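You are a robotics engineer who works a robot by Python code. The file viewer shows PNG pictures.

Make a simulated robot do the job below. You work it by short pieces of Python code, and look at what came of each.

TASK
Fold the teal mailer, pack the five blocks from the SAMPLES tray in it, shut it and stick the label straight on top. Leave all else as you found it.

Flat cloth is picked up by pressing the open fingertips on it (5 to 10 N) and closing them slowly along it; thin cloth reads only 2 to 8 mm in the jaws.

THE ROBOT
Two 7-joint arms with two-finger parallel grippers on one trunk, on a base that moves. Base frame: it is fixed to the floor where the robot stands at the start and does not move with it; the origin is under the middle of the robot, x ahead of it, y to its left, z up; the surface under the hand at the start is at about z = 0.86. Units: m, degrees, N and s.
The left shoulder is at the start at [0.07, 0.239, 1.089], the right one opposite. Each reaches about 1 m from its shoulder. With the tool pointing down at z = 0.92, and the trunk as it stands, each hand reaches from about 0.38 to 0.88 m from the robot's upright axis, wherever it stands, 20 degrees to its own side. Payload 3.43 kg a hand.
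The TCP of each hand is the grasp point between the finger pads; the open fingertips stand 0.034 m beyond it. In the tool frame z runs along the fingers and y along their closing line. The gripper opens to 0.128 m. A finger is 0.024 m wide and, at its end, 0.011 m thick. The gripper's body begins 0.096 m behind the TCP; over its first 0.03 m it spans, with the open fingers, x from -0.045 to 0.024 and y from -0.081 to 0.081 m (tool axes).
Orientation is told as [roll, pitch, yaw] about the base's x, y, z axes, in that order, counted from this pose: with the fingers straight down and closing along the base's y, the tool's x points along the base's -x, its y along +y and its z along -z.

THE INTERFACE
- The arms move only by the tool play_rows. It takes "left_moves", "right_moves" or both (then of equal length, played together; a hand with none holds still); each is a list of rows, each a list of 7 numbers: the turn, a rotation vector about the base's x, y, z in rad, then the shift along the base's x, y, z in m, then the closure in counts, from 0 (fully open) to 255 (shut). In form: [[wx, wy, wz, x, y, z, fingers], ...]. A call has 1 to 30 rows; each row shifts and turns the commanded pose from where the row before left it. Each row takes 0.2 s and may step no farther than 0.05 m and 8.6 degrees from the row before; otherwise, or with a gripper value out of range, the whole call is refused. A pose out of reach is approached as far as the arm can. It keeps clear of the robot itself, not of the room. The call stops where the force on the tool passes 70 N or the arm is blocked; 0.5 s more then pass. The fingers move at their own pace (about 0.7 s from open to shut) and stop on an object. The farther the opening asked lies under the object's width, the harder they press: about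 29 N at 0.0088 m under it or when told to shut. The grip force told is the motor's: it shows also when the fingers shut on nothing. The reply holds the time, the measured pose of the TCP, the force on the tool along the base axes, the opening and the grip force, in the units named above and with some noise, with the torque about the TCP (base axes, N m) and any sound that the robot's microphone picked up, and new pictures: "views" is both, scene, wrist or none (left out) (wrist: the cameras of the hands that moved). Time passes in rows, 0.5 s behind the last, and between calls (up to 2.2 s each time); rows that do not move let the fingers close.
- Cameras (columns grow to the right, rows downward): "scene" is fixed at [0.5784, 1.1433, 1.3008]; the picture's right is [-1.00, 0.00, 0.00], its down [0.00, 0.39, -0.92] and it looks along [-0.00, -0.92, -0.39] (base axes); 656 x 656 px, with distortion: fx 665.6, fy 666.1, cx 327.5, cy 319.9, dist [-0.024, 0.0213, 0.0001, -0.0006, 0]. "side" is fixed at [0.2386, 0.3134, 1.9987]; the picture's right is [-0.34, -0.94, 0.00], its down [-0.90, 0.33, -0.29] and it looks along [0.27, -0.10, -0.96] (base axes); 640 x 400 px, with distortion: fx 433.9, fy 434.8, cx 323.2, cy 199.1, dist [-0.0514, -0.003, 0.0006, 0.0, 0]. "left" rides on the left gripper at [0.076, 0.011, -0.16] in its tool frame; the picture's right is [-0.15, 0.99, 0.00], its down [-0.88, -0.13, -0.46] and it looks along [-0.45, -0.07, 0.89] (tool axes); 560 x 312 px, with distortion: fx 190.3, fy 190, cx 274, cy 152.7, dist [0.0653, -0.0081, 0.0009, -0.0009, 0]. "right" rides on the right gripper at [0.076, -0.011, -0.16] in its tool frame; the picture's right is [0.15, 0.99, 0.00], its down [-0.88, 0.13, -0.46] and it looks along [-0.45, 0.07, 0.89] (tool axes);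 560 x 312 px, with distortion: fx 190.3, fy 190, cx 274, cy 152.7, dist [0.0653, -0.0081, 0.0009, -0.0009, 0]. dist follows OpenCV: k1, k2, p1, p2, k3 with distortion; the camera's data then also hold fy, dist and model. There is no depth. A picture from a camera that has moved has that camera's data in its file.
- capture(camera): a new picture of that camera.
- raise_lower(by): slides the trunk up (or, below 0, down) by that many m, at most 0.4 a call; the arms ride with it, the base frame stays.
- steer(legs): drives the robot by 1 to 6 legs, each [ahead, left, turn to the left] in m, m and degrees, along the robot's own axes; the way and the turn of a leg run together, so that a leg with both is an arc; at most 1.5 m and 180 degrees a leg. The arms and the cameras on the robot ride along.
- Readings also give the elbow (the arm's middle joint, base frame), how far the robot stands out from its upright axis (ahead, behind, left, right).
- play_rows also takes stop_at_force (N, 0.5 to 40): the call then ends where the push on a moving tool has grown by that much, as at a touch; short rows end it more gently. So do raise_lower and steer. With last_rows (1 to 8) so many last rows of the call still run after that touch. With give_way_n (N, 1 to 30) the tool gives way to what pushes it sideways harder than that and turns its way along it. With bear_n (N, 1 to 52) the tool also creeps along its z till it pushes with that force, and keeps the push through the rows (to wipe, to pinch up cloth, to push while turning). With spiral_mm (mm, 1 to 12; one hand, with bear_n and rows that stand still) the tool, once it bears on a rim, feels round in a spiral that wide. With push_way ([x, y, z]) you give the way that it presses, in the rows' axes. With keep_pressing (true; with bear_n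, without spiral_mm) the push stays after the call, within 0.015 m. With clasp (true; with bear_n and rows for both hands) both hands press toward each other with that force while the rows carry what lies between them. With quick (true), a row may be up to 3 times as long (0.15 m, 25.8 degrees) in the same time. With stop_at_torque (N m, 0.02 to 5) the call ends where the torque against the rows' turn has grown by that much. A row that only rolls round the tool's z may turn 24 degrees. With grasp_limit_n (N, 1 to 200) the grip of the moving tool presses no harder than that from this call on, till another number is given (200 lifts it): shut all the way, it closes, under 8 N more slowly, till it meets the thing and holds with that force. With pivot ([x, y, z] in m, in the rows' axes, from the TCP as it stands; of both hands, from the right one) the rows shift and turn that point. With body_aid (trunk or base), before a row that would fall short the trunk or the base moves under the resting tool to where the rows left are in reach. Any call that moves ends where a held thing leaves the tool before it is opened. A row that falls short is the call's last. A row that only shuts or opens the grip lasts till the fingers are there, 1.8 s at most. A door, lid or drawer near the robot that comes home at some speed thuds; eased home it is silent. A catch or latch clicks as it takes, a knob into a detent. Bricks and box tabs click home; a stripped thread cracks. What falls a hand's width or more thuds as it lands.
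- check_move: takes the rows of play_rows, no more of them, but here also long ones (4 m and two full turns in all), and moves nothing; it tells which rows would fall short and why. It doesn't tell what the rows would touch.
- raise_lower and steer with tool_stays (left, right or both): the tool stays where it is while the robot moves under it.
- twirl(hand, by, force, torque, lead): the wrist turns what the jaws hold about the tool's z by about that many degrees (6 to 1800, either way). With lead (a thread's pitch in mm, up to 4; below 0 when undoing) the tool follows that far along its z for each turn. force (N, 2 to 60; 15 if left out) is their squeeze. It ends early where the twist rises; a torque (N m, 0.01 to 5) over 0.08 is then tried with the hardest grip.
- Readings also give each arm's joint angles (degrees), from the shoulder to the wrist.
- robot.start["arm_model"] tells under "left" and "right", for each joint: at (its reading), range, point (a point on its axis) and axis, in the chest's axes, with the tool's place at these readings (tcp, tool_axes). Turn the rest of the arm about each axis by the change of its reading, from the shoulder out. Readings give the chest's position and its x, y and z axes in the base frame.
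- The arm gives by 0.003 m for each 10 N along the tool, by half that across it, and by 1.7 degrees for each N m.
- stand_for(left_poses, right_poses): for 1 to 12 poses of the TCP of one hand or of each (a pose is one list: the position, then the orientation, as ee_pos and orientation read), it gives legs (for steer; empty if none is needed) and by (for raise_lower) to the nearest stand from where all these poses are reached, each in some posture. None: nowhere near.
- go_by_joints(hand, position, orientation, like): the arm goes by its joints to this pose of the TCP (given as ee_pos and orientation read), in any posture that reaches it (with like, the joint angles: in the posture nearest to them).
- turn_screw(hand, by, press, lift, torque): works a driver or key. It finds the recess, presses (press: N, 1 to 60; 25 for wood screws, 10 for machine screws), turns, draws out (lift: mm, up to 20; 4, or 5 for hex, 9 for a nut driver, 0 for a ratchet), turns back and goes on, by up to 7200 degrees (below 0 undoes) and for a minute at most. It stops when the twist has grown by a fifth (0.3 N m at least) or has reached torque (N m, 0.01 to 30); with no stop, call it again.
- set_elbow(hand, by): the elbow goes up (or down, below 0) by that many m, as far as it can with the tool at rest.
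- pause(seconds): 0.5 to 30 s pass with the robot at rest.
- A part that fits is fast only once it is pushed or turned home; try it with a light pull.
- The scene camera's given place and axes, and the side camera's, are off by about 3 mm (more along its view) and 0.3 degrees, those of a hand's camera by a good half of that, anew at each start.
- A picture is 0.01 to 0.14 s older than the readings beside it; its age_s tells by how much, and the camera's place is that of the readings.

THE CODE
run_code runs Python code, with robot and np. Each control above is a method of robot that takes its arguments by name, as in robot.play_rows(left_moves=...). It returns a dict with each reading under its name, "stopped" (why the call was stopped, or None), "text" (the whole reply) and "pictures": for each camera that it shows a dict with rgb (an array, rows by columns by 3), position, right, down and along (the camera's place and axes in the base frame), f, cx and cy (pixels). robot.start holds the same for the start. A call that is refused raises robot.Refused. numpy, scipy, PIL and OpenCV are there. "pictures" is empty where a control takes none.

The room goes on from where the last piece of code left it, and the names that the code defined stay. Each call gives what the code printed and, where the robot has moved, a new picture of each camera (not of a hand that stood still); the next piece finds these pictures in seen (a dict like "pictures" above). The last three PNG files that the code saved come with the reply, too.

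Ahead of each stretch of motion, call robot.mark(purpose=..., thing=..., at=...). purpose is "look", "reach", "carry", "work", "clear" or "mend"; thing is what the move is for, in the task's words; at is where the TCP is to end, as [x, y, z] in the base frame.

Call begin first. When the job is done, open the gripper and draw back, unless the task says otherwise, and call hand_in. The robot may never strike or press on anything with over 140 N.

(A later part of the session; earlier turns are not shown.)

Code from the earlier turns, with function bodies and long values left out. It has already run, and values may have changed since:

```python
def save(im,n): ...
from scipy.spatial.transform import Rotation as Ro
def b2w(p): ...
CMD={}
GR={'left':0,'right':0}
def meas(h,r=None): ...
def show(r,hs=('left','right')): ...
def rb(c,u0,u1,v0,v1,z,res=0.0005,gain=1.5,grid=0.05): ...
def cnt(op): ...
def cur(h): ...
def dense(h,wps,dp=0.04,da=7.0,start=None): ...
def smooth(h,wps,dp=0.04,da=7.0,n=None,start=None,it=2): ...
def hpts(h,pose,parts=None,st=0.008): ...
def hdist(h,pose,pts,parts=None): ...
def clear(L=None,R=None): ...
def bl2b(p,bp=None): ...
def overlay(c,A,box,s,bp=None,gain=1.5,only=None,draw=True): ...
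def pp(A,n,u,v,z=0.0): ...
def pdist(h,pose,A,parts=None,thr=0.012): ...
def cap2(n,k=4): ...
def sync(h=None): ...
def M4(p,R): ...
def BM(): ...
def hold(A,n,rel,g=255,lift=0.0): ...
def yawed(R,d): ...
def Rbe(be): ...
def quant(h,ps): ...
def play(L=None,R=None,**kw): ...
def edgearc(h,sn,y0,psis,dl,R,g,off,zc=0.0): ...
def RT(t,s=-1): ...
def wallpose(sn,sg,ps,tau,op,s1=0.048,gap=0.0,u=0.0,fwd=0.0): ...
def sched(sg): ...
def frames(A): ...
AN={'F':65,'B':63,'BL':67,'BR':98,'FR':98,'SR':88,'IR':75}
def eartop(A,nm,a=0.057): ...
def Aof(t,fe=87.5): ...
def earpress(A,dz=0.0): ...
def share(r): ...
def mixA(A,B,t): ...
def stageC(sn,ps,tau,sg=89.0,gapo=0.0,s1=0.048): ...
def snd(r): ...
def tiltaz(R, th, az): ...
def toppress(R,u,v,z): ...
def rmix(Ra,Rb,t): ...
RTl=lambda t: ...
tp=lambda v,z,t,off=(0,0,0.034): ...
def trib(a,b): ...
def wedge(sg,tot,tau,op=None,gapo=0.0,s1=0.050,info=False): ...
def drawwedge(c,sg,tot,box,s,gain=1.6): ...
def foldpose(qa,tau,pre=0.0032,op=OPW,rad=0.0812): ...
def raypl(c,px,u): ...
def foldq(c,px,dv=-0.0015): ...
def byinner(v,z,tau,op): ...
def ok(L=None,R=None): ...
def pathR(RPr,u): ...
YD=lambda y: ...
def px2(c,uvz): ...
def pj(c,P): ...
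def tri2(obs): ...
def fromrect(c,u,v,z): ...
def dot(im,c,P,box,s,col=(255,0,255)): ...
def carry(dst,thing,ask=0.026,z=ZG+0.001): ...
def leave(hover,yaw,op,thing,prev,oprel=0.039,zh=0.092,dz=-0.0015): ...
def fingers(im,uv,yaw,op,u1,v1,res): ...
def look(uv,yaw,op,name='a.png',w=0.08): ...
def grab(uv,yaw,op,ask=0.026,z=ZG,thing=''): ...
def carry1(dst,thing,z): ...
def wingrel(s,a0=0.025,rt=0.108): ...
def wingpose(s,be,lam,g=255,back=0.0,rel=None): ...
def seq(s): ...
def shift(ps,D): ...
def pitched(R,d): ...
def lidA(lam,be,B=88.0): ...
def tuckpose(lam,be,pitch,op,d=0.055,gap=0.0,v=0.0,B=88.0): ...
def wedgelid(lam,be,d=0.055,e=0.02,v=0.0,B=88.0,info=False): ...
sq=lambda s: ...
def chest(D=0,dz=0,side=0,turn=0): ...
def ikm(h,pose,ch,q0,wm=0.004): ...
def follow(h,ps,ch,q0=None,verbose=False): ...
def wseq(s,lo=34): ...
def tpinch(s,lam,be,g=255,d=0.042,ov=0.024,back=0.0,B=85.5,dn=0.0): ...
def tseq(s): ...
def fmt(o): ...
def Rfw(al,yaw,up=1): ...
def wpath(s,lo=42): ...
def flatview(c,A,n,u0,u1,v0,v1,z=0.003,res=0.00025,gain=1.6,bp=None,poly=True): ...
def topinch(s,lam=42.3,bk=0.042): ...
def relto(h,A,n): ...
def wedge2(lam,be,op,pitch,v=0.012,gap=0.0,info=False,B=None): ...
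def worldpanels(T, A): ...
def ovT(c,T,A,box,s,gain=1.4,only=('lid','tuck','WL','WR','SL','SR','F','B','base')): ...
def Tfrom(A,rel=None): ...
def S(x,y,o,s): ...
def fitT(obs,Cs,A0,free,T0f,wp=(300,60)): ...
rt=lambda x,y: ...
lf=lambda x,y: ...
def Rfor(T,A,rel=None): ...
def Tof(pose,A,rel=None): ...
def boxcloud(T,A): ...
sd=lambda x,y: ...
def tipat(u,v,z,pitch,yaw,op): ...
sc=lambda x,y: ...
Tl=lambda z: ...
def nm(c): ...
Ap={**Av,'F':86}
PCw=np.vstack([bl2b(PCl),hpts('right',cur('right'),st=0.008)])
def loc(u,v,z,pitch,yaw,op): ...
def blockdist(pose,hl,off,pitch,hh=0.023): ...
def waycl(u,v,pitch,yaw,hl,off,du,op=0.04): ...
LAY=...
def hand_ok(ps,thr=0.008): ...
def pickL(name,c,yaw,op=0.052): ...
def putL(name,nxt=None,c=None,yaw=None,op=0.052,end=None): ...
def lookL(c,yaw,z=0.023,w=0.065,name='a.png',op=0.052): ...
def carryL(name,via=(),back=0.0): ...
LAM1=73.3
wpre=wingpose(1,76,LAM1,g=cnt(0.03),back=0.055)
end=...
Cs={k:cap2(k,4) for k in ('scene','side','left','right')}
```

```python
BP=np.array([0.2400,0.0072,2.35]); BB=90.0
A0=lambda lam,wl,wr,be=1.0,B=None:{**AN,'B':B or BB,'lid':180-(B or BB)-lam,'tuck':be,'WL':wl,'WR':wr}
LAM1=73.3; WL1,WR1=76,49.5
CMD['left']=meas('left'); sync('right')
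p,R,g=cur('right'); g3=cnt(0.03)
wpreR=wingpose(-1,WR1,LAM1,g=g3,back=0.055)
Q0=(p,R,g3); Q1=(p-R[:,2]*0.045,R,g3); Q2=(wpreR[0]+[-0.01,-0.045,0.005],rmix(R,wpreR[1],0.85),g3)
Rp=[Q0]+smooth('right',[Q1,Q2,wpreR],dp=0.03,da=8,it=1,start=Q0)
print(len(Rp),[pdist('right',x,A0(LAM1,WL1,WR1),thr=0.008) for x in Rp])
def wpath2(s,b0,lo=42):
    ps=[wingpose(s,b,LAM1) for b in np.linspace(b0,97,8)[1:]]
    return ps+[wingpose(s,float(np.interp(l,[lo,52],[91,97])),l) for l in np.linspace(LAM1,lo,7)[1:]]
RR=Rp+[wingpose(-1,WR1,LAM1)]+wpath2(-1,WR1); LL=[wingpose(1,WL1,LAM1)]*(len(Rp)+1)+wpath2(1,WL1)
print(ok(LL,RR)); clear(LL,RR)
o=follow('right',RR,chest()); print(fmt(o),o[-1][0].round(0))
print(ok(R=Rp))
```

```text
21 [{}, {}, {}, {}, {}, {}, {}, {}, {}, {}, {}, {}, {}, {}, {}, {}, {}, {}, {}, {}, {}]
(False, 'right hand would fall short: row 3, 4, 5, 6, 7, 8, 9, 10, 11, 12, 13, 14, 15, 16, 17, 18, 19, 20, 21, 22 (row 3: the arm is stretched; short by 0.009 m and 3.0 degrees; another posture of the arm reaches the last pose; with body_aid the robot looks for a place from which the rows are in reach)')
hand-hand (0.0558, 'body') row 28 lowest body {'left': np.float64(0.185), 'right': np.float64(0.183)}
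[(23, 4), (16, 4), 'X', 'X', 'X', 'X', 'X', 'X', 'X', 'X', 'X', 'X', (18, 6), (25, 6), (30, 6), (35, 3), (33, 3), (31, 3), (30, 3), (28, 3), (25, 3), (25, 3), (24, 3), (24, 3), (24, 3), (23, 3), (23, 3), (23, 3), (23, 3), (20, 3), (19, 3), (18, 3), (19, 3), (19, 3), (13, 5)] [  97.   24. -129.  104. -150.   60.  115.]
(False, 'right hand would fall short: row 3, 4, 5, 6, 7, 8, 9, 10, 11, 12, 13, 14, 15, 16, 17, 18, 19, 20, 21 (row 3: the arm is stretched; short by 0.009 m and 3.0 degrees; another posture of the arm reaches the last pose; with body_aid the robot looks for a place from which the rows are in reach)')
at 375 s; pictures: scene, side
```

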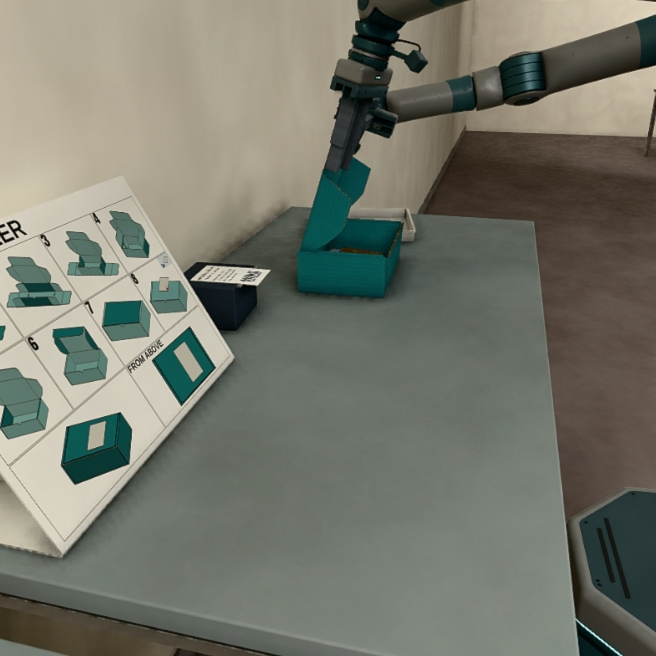

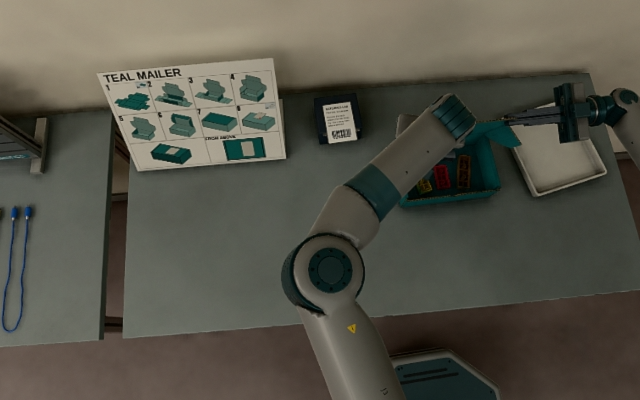

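```python
g4=cnt(0.042)
Q0=(p,R,g4); Q1=(p-R[:,2]*0.04+[-0.003,0,0],yawed(R,-9),g4)
Rm_=rmix(R,wpreR[1],0.5); Rm_=pitched(yawed(Rm_,-2.35-8),10)
Q2=(np.array([0.225,-0.175,0.275]),Rm_,g4); Q3=(wpreR[0]+[-0.015,-0.03,0.005],rmix(Rm_,wpreR[1],0.85),g3)
Rp=[Q0]+smooth('right',[Q1,Q2,Q3,wpreR],dp=0.025,da=8,it=1,start=Q0)
print(len(Rp),[pdist('right',x,A0(LAM1,WL1,WR1),thr=0.012) for x in Rp])
RR=Rp+[wingpose(-1,WR1,LAM1)]+wpath2(-1,WR1); LL=[wingpose(1,WL1,LAM1)]*(len(Rp)+1)+wpath2(1,WL1)
print(ok(R=Rp),ok(LL,RR)); clear(LL,RR)
o=follow('right',RR,chest()); print(fmt(o),o[-1][0].round(0))
```

```text
22 [{}, {}, {}, {}, {}, {}, {}, {}, {}, {}, {}, {}, {}, {}, {}, {}, {}, {}, {}, {}, {}, {}]
(True, 'every row is in reach') (True, 'every row is in reach')
hand-hand (0.0558, 'body') row 29 lowest body {'left': np.float64(0.185), 'right': np.float64(0.183)}
[(23, 4), (37, 4), (42, 4), (39, 6), (36, 6), (34, 6), (33, 6), (32, 6), (32, 6), (33, 6), (34, 6), (36, 6), (37, 6), (36, 6), (37, 6), (37, 6), (38, 6), (38, 6), (39, 6), (40, 6), (41, 6), (42, 6), (43, 3), (43, 3), (44, 3), (44, 3), (44, 3), (44, 2), (44, 2), (44, 2), (44, 3), (43, 3), (39, 5), (29, 5), (20, 5), (11, 5)] [  87.   29. -114.  104. -152.   66.  103.]
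at 375 s; pictures: scene, side
```

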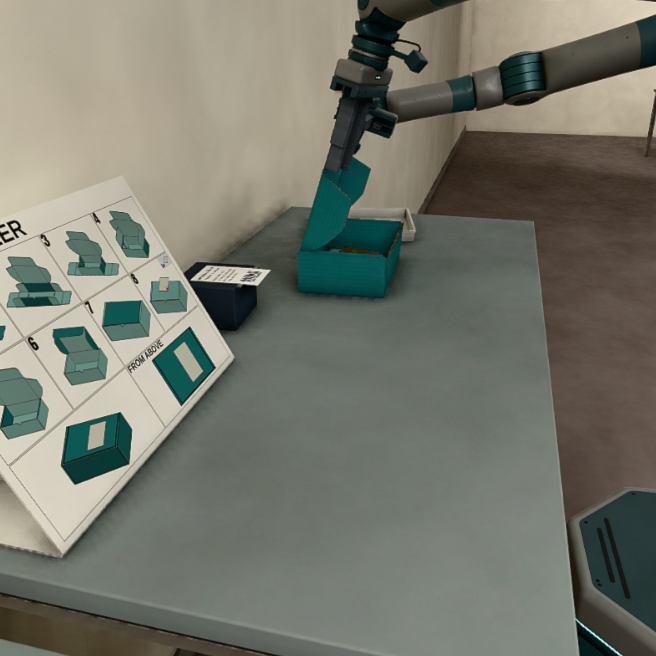

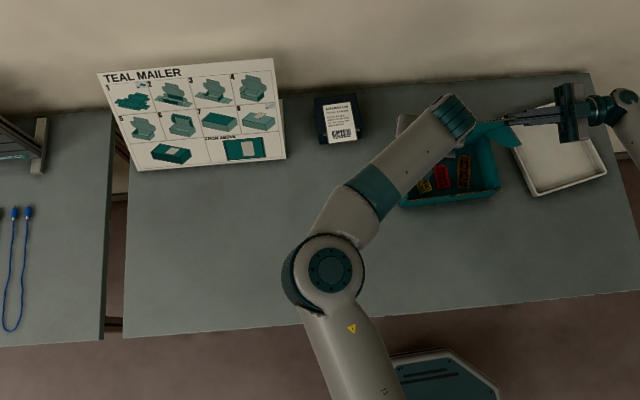

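```python
wL=wingpose(1,WL1,LAM1); g2=cnt(0.024)
robot.mark(purpose='reach',thing="the mailer lid's left wing",at=[float(x) for x in b2w(wL[0])])
r=play(L=[wingpose(1,WL1,LAM1,g=GR['left'],back=0.028),wingpose(1,WL1,LAM1,g=g2,back=0.004),wingpose(1,WL1,LAM1,g=g2),wL],grasp_limit_n=14)
assert not r['stopped'] and r['left_opening']<0.006
robot.mark(purpose='reach',thing="the mailer lid's right wing",at=[float(x) for x in b2w(wingpose(-1,WR1,LAM1)[0])])
r=play(R=Rp); snd(r); show(r,['left'])
Cs={k:cap2(k,4) for k in ('scene','side','left','right')}
A=A0(LAM1,WL1,WR1)
save(np.vstack([overlay(Cs[k],A,(0,0,560,312),2,only=['lid','tuck','WL','WR','SL','SR','F']) for k in ('left','right')]),'a.png')
save(overlay(Cs['scene'],A,(270,80,480,340),4,only=['lid','tuck','WL','WR','SL','SR','F']),'b.png')
```

```text
t 377.0 stopped: None
  left p [0.2482 0.1285 0.2066] z [ 0.288  0.017 -0.957] y [0.193 0.978 0.075] dmm [-1.8  0.2 -2. ] F [ 0.6 -3.6 -0.2] M [-0.1   0.18  0.04] op 0.002 gf 19.4 q [  93   17 -106   68   85  -67   39]
   ["left joints allow a turn about the tool's z of: [210.0, -130.0]"]
t 382.9 stopped: None
  right p [ 0.2505 -0.1224  0.2631] z [ 0.285  0.013 -0.958] y [ 0.654 -0.734  0.185] dmm [0.8 0.7 0.3] F [-0.4 -1.6 -0.4] M [ 0.04 -0.02  0.02] op 0.0298 gf 0.0 q [  98   24 -103   76  -95   72   15]
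   ["right joints allow a turn about the tool's z of: [160.0, -180.0]"]
t 382.9 stopped: None
  left p [0.2501 0.1298 0.2059] z [ 0.281  0.014 -0.96 ] y [0.193 0.979 0.07 ] dmm [ 0.1  1.6 -2.7] F [0.4 0.1 0.1] M [-0.08  0.06  0.06] op 0.0021 gf 14.9 q [  94   16 -106   68   86  -67   38]
   ["right joints allow a turn about the tool's z of: [160.0, -180.0]"]
at 383 s; pictures: scene, right, left, side, a.png, b.png
```

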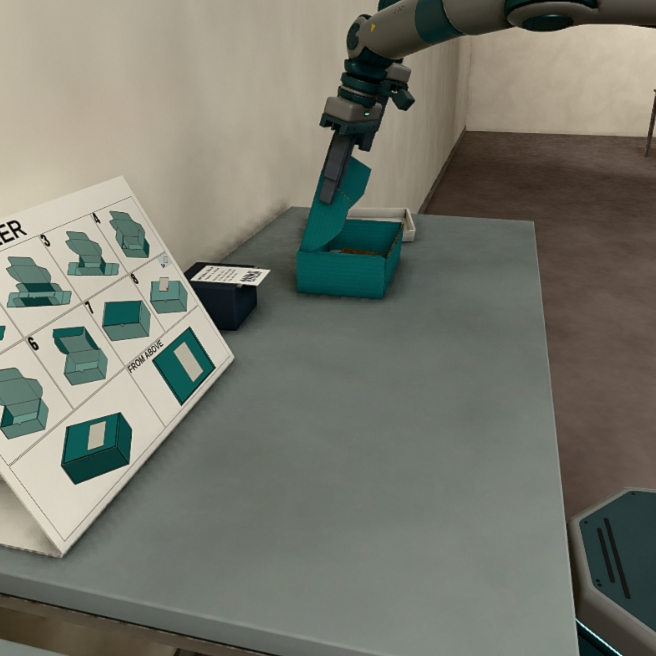

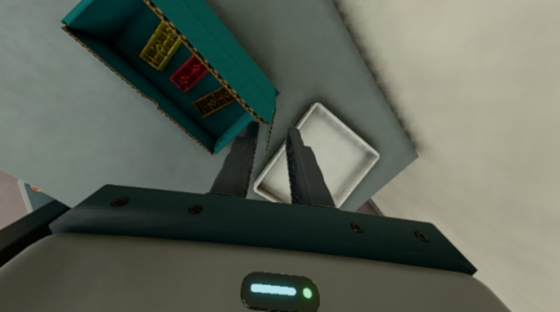

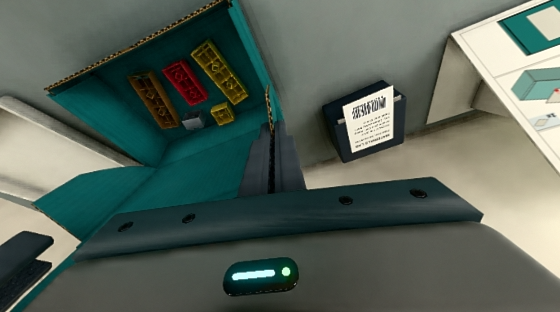

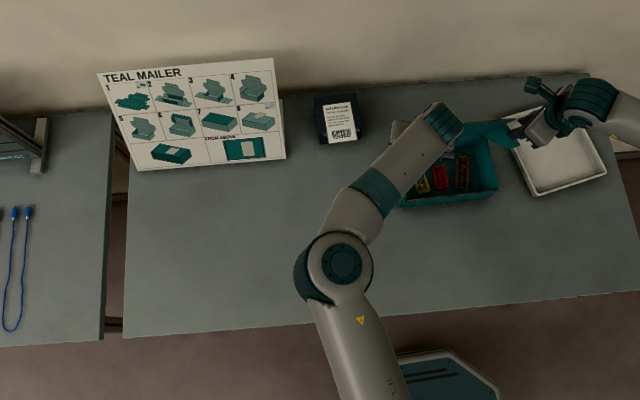

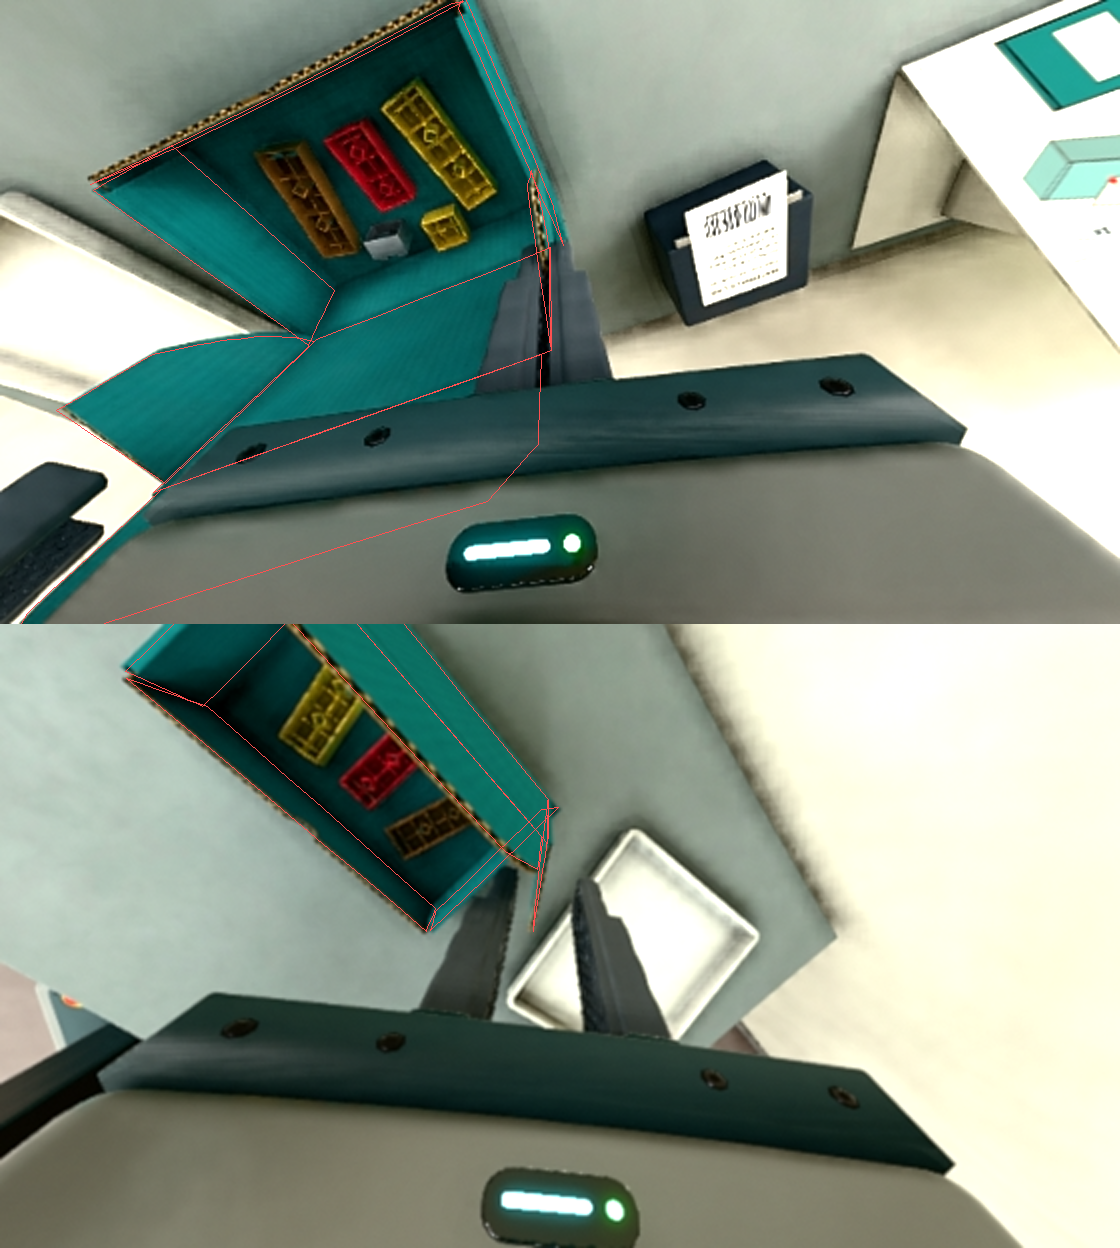

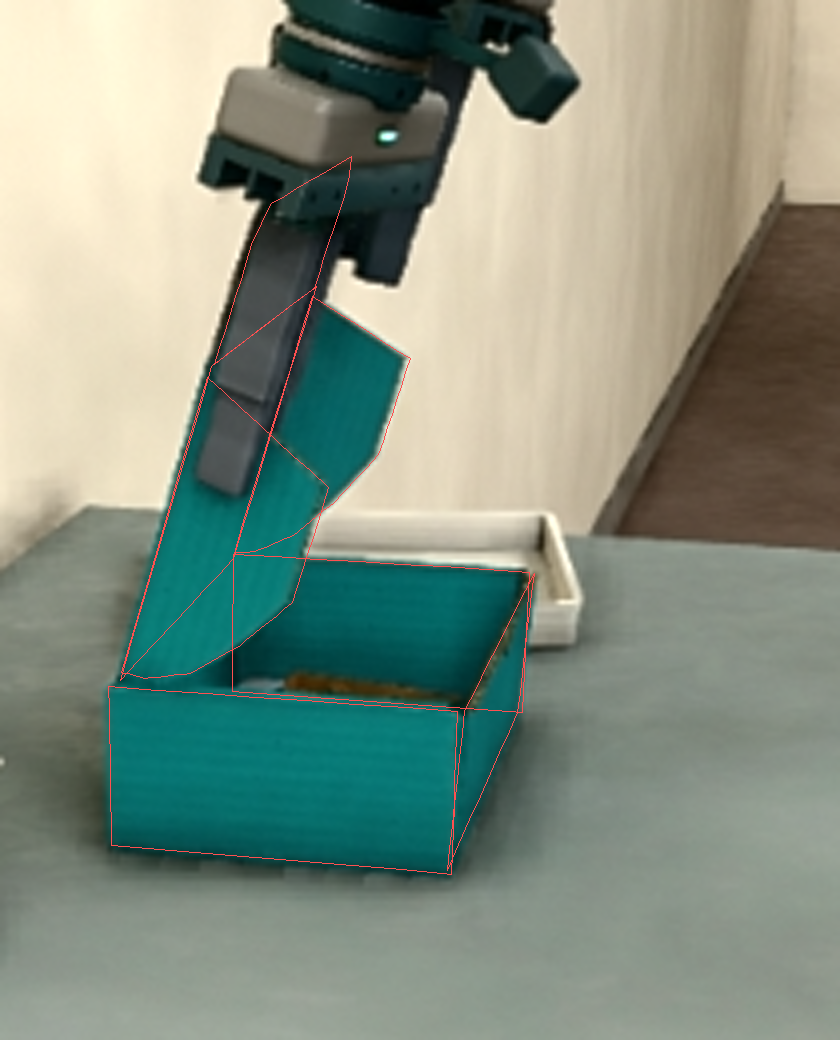

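```python
CMD['right']=meas('right')
wR=wingpose(-1,WR1,LAM1); LAM2=41.0
Lp=wpath2(1,WL1,LAM2); Rp=wpath2(-1,WR1,LAM2); o=ok(Lp,[wR]+Rp); print(o); assert o[0]
r=play(R=[wingpose(-1,WR1,LAM1,g=GR['right'],back=0.028),wingpose(-1,WR1,LAM1,g=g2,back=0.004),wingpose(-1,WR1,LAM1,g=g2),wR],grasp_limit_n=14)
assert not r['stopped'] and r['right_opening']<0.006
robot.mark(purpose='work',thing="fold the wings in and swing the lid down",at=[float(x) for x in b2w(Rp[-1][0])])
r=play(L=Lp,R=Rp); snd(r)
Cs={k:cap2(k,4) for k in ('scene','side','left','right')}
A=A0(LAM2,91,91)
save(np.vstack([overlay(Cs[k],A,(0,0,560,312),2,gain=1.9,only=['lid','tuck','WL','WR','SL','SR','F']) for k in ('left','right')]),'a.png')
save(overlay(Cs['scene'],A,(280,130,440,310),6,only=['lid','tuck','WL','SL','SR','F']),'b.png')
save(overlay(Cs['side'],A,(370,110,550,240),6,gain=1.9,only=['lid','tuck','SL','SR','F']),'c.png')
```

```text
(True, 'every row is in reach')
t 385.3 stopped: None
  right p [ 0.266  -0.1212  0.2086] z [ 0.285  0.016 -0.958] y [ 0.654 -0.734  0.183] dmm [ 0.5  1.3 -1.5] F [-1.2 -1.1  1.6] M [0.03 0.01 0.02] op 0.0019 gf 29.0 q [  93   23 -104   72  -97   68   13]
   ["right joints allow a turn about the tool's z of: [160.0, -180.0]"]
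t 388.5 stopped: None
  left p [0.191  0.1199 0.1524] z [ 0.756  0.035 -0.653] y [-0.057  0.998 -0.011] dmm [ 0.6  0.5 -1.2] F [1.5 0.6 3. ] M [ 0.09 -0.16 -0.06] op 0.0021 gf 15.2 q [  88   24 -116  102   27  -65  104]
  right p [ 0.1989 -0.1073  0.1531] z [ 0.756  0.032 -0.653] y [ 0.032 -0.999 -0.011] dmm [-0.8  1.4 -0.5] F [-0.1 -1.9 -0.1] M [-0.01 -0.14  0.08] op 0.0022 gf 15.4 q [  86   30 -113  105 -155   68  103]
   ["left joints allow a turn about the tool's z of: [300.0, -160.0]", "right joints allow a turn about the tool's z of: [100.0, -300.0]"]
at 389 s; pictures: scene, right, left, side, a.png, b.png, c.png
```

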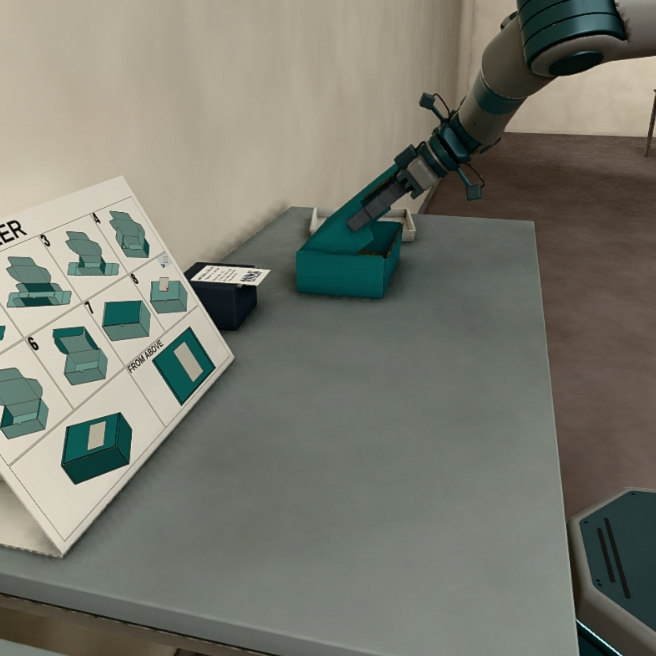

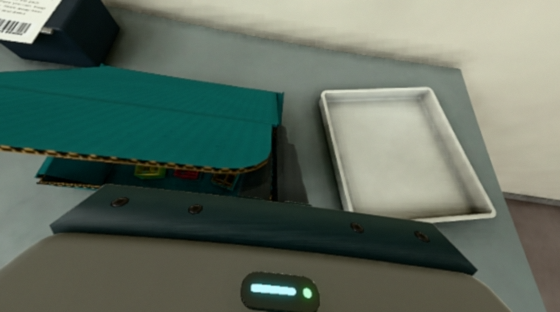

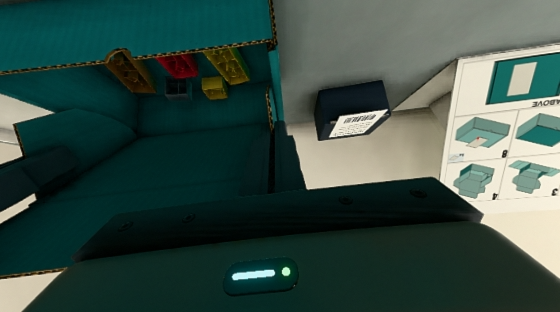

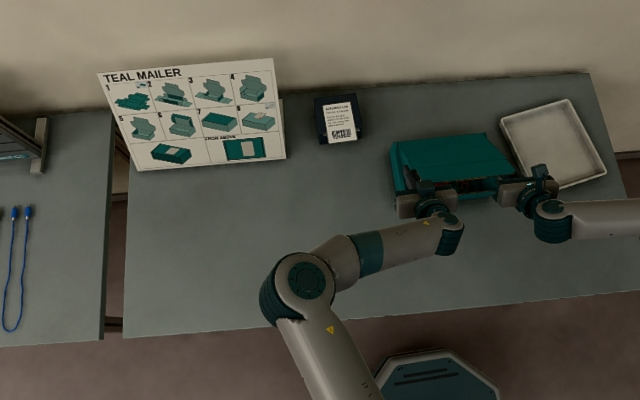

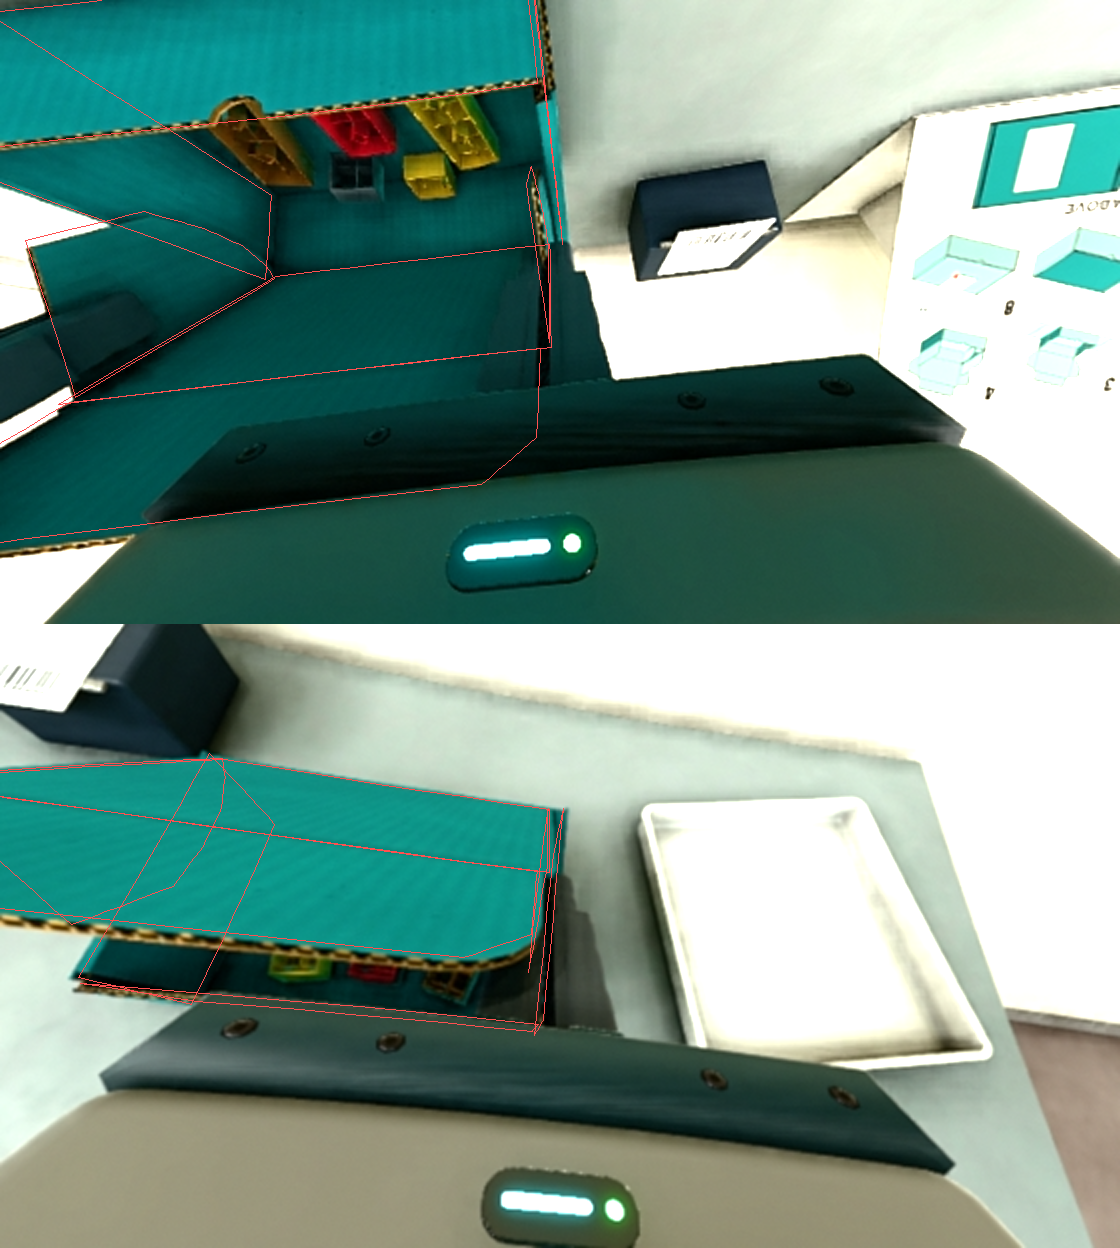

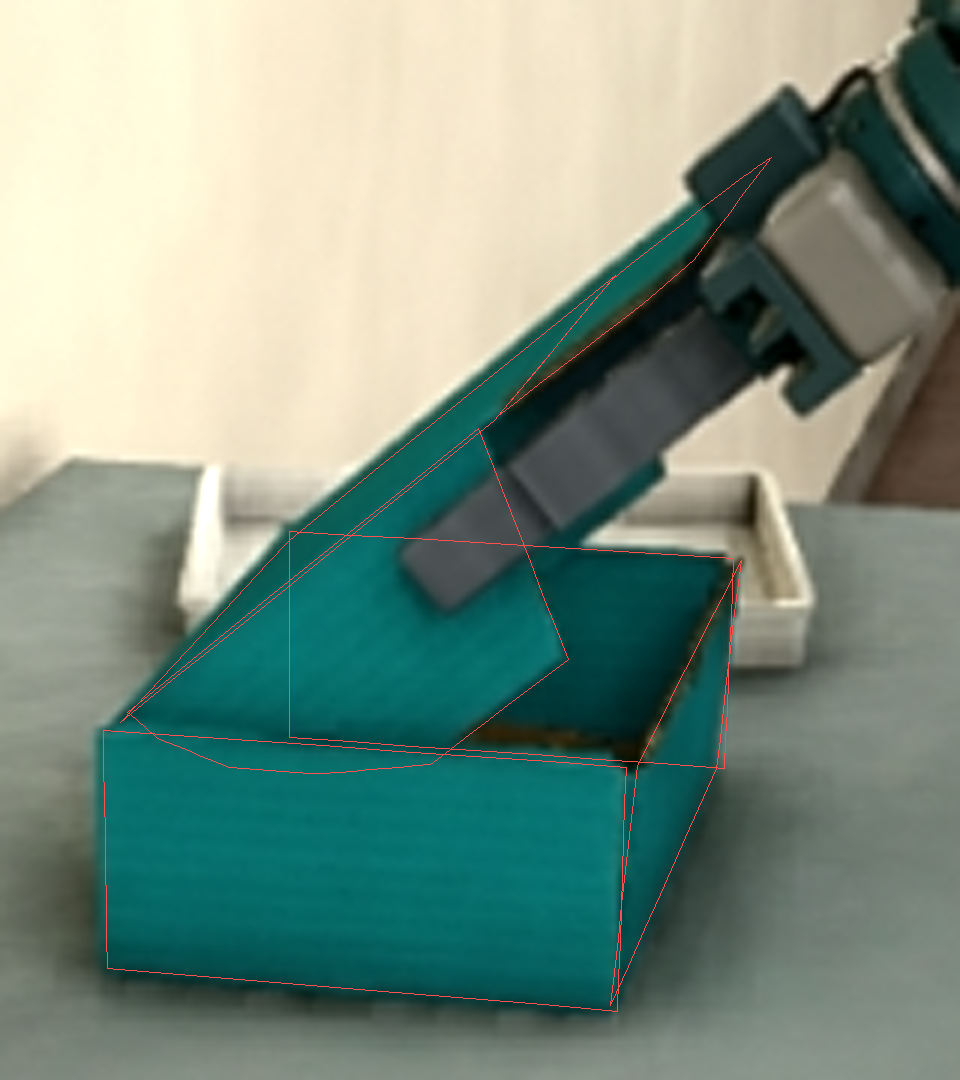

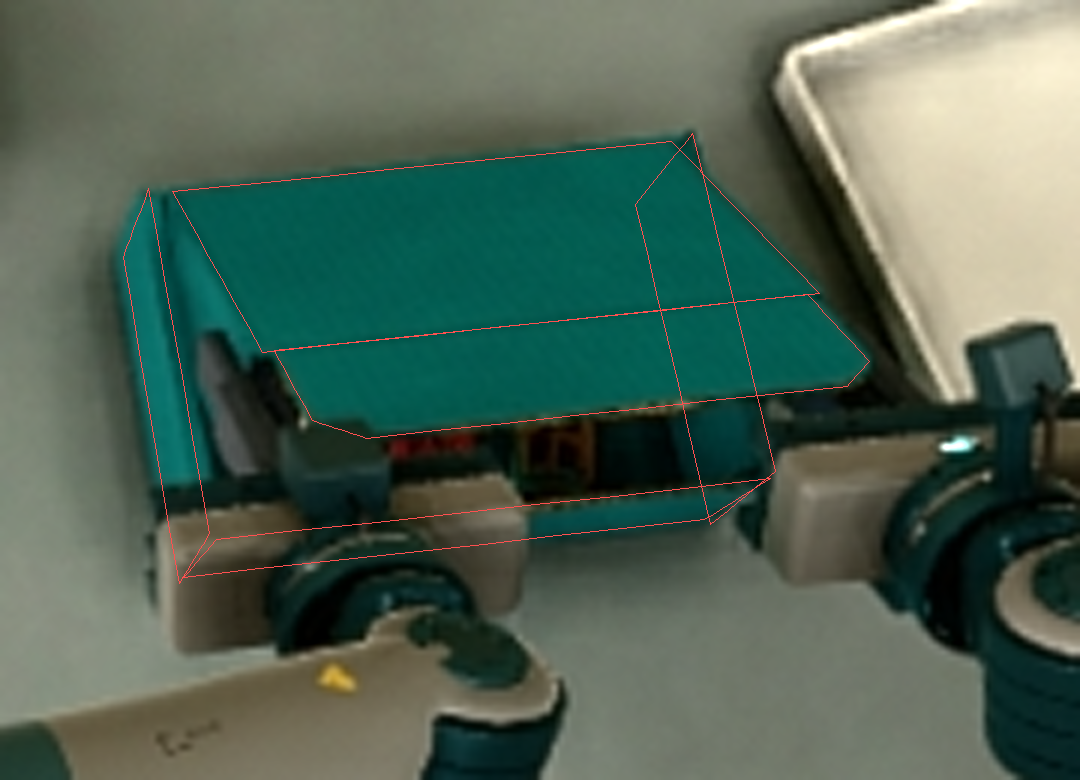

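```python
CsK=Cs
BP=np.array([0.2408,0.0088,2.35])
print('rim far-left',tri2([(Cs['right'],rt(642,804)),(Cs['side'],S(790,48,(370,110),6)),(Cs['scene'],S(207,472,(280,130),6))]))
print('rim near-left',tri2([(Cs['side'],np.array([537,195.])),(Cs['scene'],S(812,603,(280,130),6))]))
TILT=6.0
def tp2(lam,be,g=255,d=0.044,ov=0.022,back=0.0,B=None,dn=0.0,tilt=None):
    """right hand's side pinch; d is the finger's centre line at the wing's plane"""
    t=np.radians(TILT if tilt is None else tilt); A=A0(lam,88,88,be,B)
    z=np.array([np.sin(t),np.cos(t),0]); x=np.array([-np.cos(t),np.sin(t),0]); rel=np.eye(4); rel[:3,:3]=np.c_[x,np.cross(z,x),z]
    rel[:3,3]=np.array([0.3085+d,-0.116,0.0015+dn])+z*((0.007+ov)/np.cos(t)-0.034-back)
    return hold(A,'tuck',rel,g)
for lb in ((41,1),(30,60),(27,92),(24,95.5),(23,95.5)):
    w=tp2(*lb,g=cnt(0.002),B=87); A=A0(lb[0],88,88,lb[1],87); P=hpts('right',w,['body','wrist'],0.01)
    print(lb,w[0].round(3),{k:v for k,v in pdist('right',w,A,thr=0.008).items() if k!='tuck'},'low',P[np.argmin(P[:,2])].round(3),'tip',(pp(A,'tuck',0.379,0)[0]-pp(A,'F',-0.156,0,0.003)[0]).round(4))
def holdpose(ul=0.015,dz=0.0,lean_=20,pitch=20,g=255):
    R=pitched(Ro.from_euler('x',-lean_,degrees=True).as_matrix()@YD(-90),pitch)
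    k=np.array([0.003*0,-0.011,0.034])   # near edge of the closed fingers' end face
    return (bl2b([ul,0.1285,0.0805+dz])-R@k+R[:,0]*0.002,R,g)
hp=holdpose(); print(hp[0].round(4),hp[1].round(2))
for lb in ((41,1),(35,30),(23,95)): print(pdist('left',hp,A0(lb[0],88,88,lb[1]),thr=0.02))
```

```text
rim far-left (array([ 0.3659, -0.1749,  0.0736]), array([0.0145, 0.0051, 0.013 ]))
rim near-left (array([ 0.1527, -0.2444,  0.0306]), array([0.0004, 0.0004]))
(41, 1) [ 0.181 -0.115  0.207] {} low [ 0.165 -0.262  0.12 ] tip [-1.400e-03 -1.000e-04  1.469e-01]
(30, 60) [ 0.159 -0.115  0.134] {} low [ 0.173 -0.215  0.046] tip [-0.0277 -0.0011  0.0427]
(27, 92) [ 0.174 -0.115  0.109] {'WR': (0.0004, 'tip+')} low [ 0.237 -0.213  0.043] tip [-0.0011 -0.      0.0062]
(24, 95.5) [ 0.175 -0.115  0.1  ] {'F': (0.0076, 'tip-'), 'FR': (0.0059, 'tip+'), 'WR': (-0.0015, 'tip+'), 'SR': (0.0047, 'tip+'), 'IR': (0.0039, 'tip+')} low [ 0.245 -0.212  0.041] tip [ 0.0028  0.0001 -0.0042]
(23, 95.5) [ 0.175 -0.115  0.097] {'F': (0.0048, 'tip-'), 'FR': (0.0034, 'tip+'), 'WR': (-0.0015, 'tip+'), 'SR': (0.0022, 'tip+'), 'IR': (0.0014, 'tip+')} low [ 0.246 -0.212  0.04 ] tip [ 0.0029  0.0001 -0.007 ]
[0.2496 0.1513 0.1136] [[ 0.08  0.94  0.34]
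 [ 0.94  0.04 -0.33]
 [-0.32  0.34 -0.88]]
{'BL': (0.0108, 'tip-'), 'lid': (0.0149, 'tip+'), 'WL': (0.002, 'tip-'), 'SL': (0.0007, 'tip-'), 'IL': (0.0032, 'tip-')}
{'BL': (0.0108, 'tip-'), 'lid': (0.0114, 'tip+'), 'WL': (0.0021, 'tip-'), 'SL': (0.0007, 'tip-'), 'IL': (0.0032, 'tip-')}
{'BL': (0.0108, 'tip-'), 'lid': (0.006, 'tip+'), 'WL': (0.0026, 'tip-'), 'SL': (0.0007, 'tip-'), 'IL': (0.0032, 'tip-')}
at 389 s; pictures: none, as the robot has not moved
```

```python
sync('right'); A=A0(LAM2,91,88)
p,R,g=cur('right'); go=cnt(0.016); g3=cnt(0.03)
P1=(p-R[:,2]*0.045,R,go); P3=tp2(LAM2,1,g3,back=0.042); P4=tp2(LAM2,1,g3)
P2=(P1[0]+[0,-0.062,0],rmix(R,P3[1],0.25),g3)
ps=[(p,R,go)]+smooth('right',[P1,P2,P3,P4],dp=0.03,da=8,it=1,start=(p,R,go))
ds=[pdist('right',x,A,thr=0.005) for x in ps]; print(ds); clear(None,ps)
fold=[tp2(l,b) for l,b in ((39,20),(35,45),(30,70),(27,92),(23,95.5))]
o=ok(R=ps+fold); print(o); assert o[0] and all(v[0]>0.003 for d in ds for v in d.values())
robot.mark(purpose='reach',thing="the lid's tuck flap",at=[float(x) for x in b2w(ps[-1][0])])
r=play(R=ps+[ps[-1]]); show(r,['left'])
Cs={k:cap2(k,5) for k in ('scene','side','left','right')}
save(np.hstack([overlay(Cs['right'],A,(240,30,330,170),7,gain=3,draw=False),overlay(Cs['right'],A,(240,30,330,170),7,gain=3,only=['lid','tuck','WR'])]),'a.png')
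save(np.vstack([overlay(Cs[k],A,(0,0,560,312),2,gain=1.7,only=['lid','tuck','WL','WR','SL','SR','F']) for k in ('left','right')]),'b.png')
```

```text
[{'WR': (0.0047, 'tip+')}, {}, {}, {}, {}, {}, {}, {}, {}, {}, {}, {}, {}, {}, {}, {}, {}, {}, {}]
hand-hand (0.0643, 'body') row 0 lowest body {'left': np.float64(0.18), 'right': np.float64(0.118)}
(True, 'every row is in reach')
t 393.3 stopped: None
  right p [ 0.1753 -0.1171  0.2079] z [-0.127  0.989  0.071] y [-0.641 -0.027 -0.767] dmm [-1.4 -2.4  0.5] F [-0.1 -0.4 -0.8] M [-0.01  0.03  0.02] op 0.0294 gf 0.0 q [ 59  32 -74  50 -12  78  21]
   ["right joints allow a turn about the tool's z of: [170.0, -210.0]"]
t 393.3 stopped: None
  left p [0.1901 0.1198 0.1519] z [ 0.759  0.036 -0.651] y [-0.057  0.998 -0.011] dmm [-0.3  0.5 -1.7] F [-1.   0.6  3.5] M [ 0.12 -0.21  0.  ] op 0.0021 gf 14.6 q [  88   24 -116  102   27  -65  104]
   ["right joints allow a turn about the tool's z of: [170.0, -210.0]"]
at 393 s; pictures: scene, right, side, a.png, b.png
```

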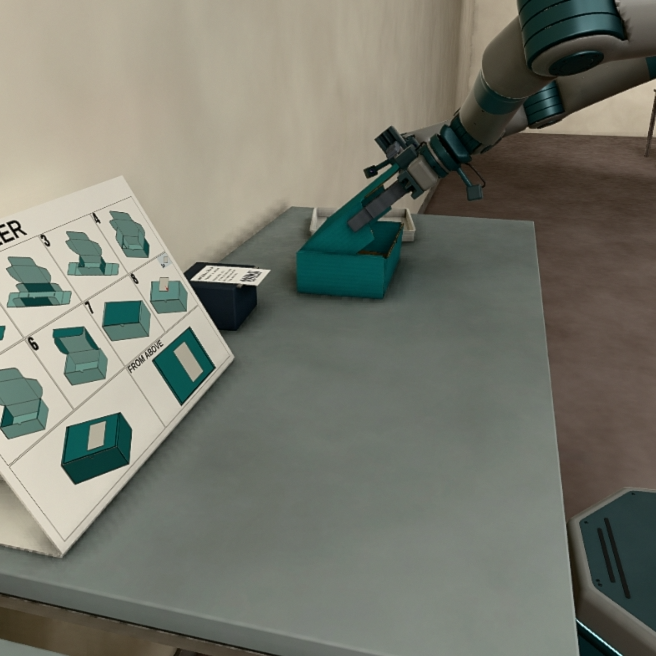

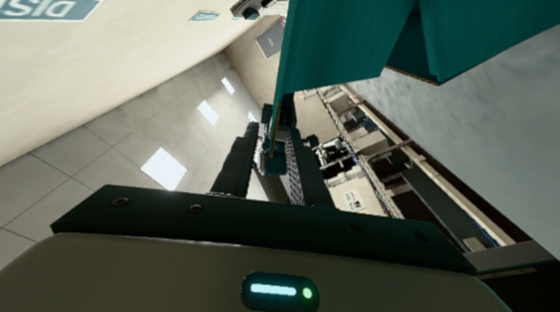

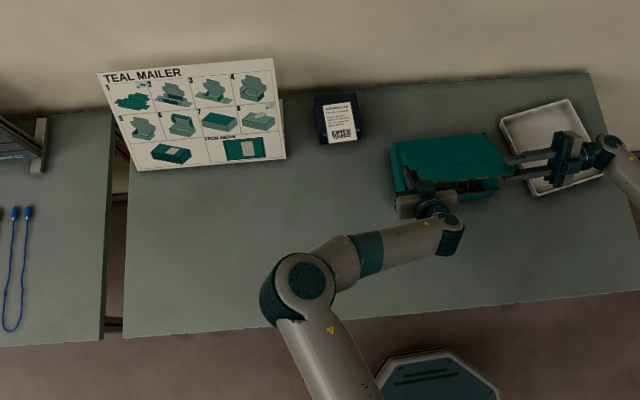

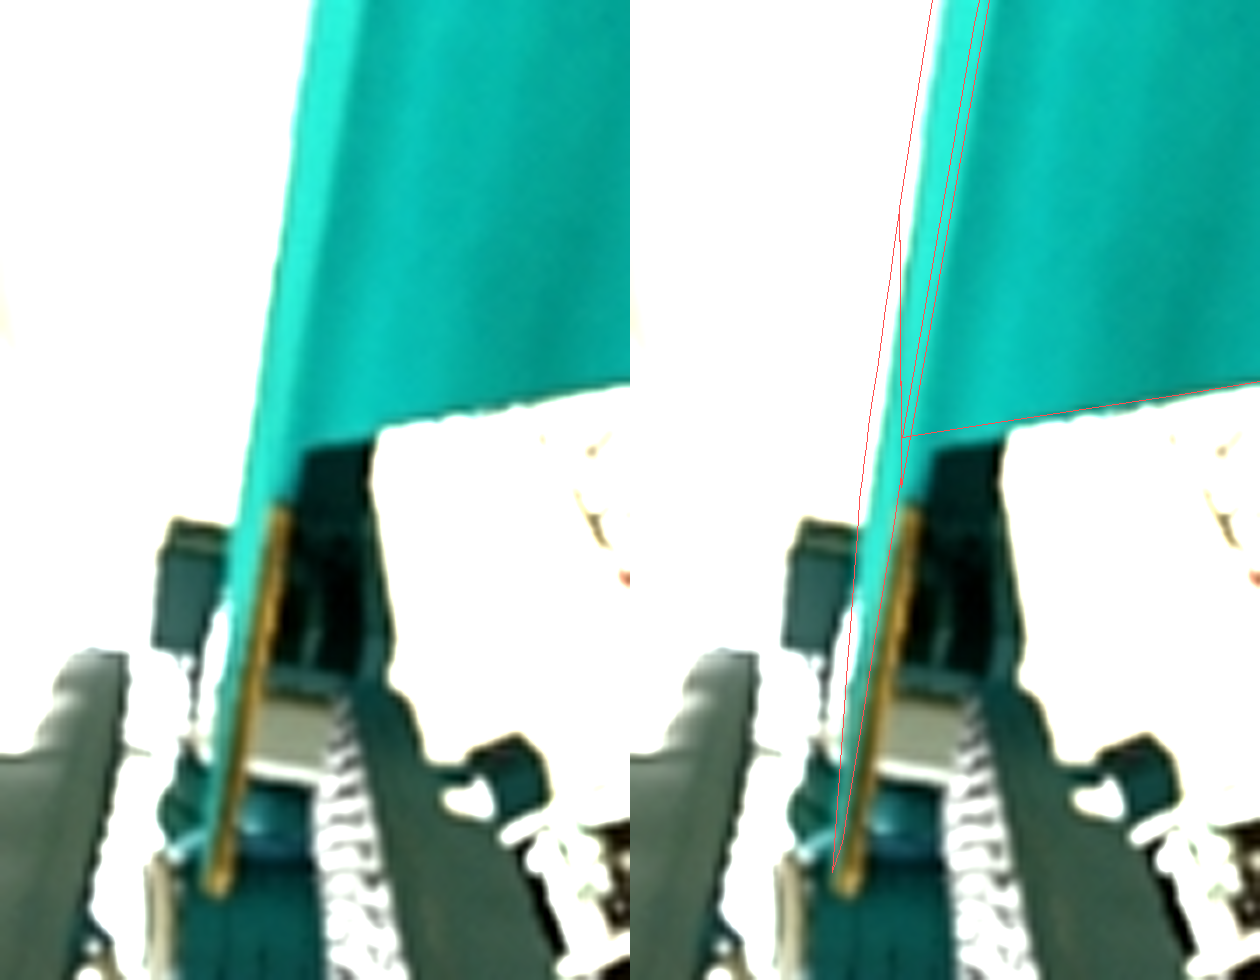

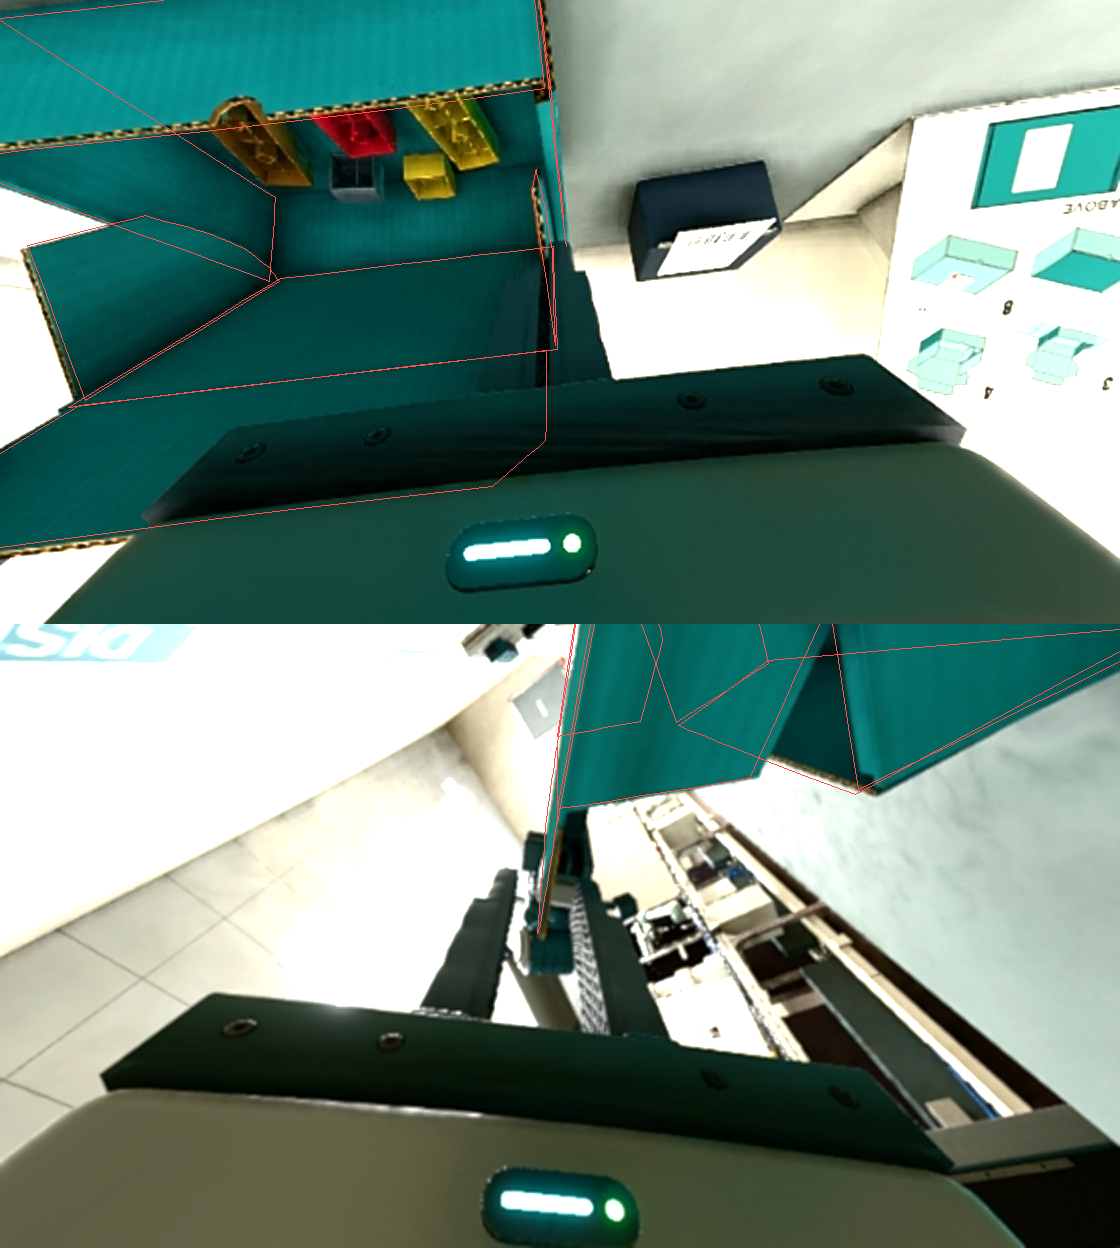

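```python
BP=np.array([0.2388,0.0083,2.35]); A=A0(40.8,91,88,1.3)
CMD['right']=meas('right'); sync('left')
print(relto('right',A,'tuck').round(4)); print((np.linalg.inv(BM()@frames(A)['tuck'])@M4(*tp2(40.8,1.3)[:2])).round(4))
save(np.hstack([overlay(Cs['right'],A,(240,30,330,170),7,gain=3,only=['lid','tuck','WR']),overlay(Cs['right'],A,(360,0,450,140),7,gain=2,only=['SR','F','WR'])]),'a.png')
save(overlay(Cs['left'],A,(0,0,320,230),4,gain=2,only=['lid','tuck','WL','WR','SL','SR','F']),'b.png')
p,R,g=cur('left'); go=cnt(0.016); hp=holdpose(dz=0.012)
P1=(p-R[:,2]*0.045,R,go); P2=(P1[0]+[0,0.05,0.0],rmix(R,hp[1],0.15),go); P3=(hp[0]+[-0.03,0.03,0.03],rmix(R,hp[1],0.85),255)
Lp=[(p,R,go)]+smooth('left',[P1,P2,P3,hp],dp=0.03,da=8,it=1,start=(p,R,go))
print(len(Lp),[pdist('left',x,A,thr=0.008) for x in Lp]); clear(Lp,None); print(ok(L=Lp+[holdpose(dz=-0.005)]))
```

```text
[[-9.937e-01  6.900e-03  1.120e-01  3.519e-01]
 [ 1.120e-01 -8.000e-04  9.937e-01 -1.227e-01]
 [ 6.900e-03  1.000e+00  1.000e-04 -1.000e-04]
 [ 0.000e+00  0.000e+00  0.000e+00  1.000e+00]]
[[-0.9945  0.      0.1045  0.352 ]
 [ 0.1045  0.      0.9945 -0.1208]
 [ 0.      1.     -0.      0.0015]
 [ 0.      0.      0.      1.    ]]
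14 [{'WL': (0.0057, 'tip+')}, {'WL': (0.0058, 'tip+')}, {'WL': (0.0051, 'tip-')}, {}, {}, {}, {}, {}, {}, {}, {}, {}, {}, {'WL': (0.0034, 'tip+')}]
hand-hand (0.1248, 'body') row 0 lowest body {'left': np.float64(0.175), 'right': np.float64(0.12)}
(True, 'every row is in reach')
at 393 s; pictures: scene, side, a.png, b.png
```

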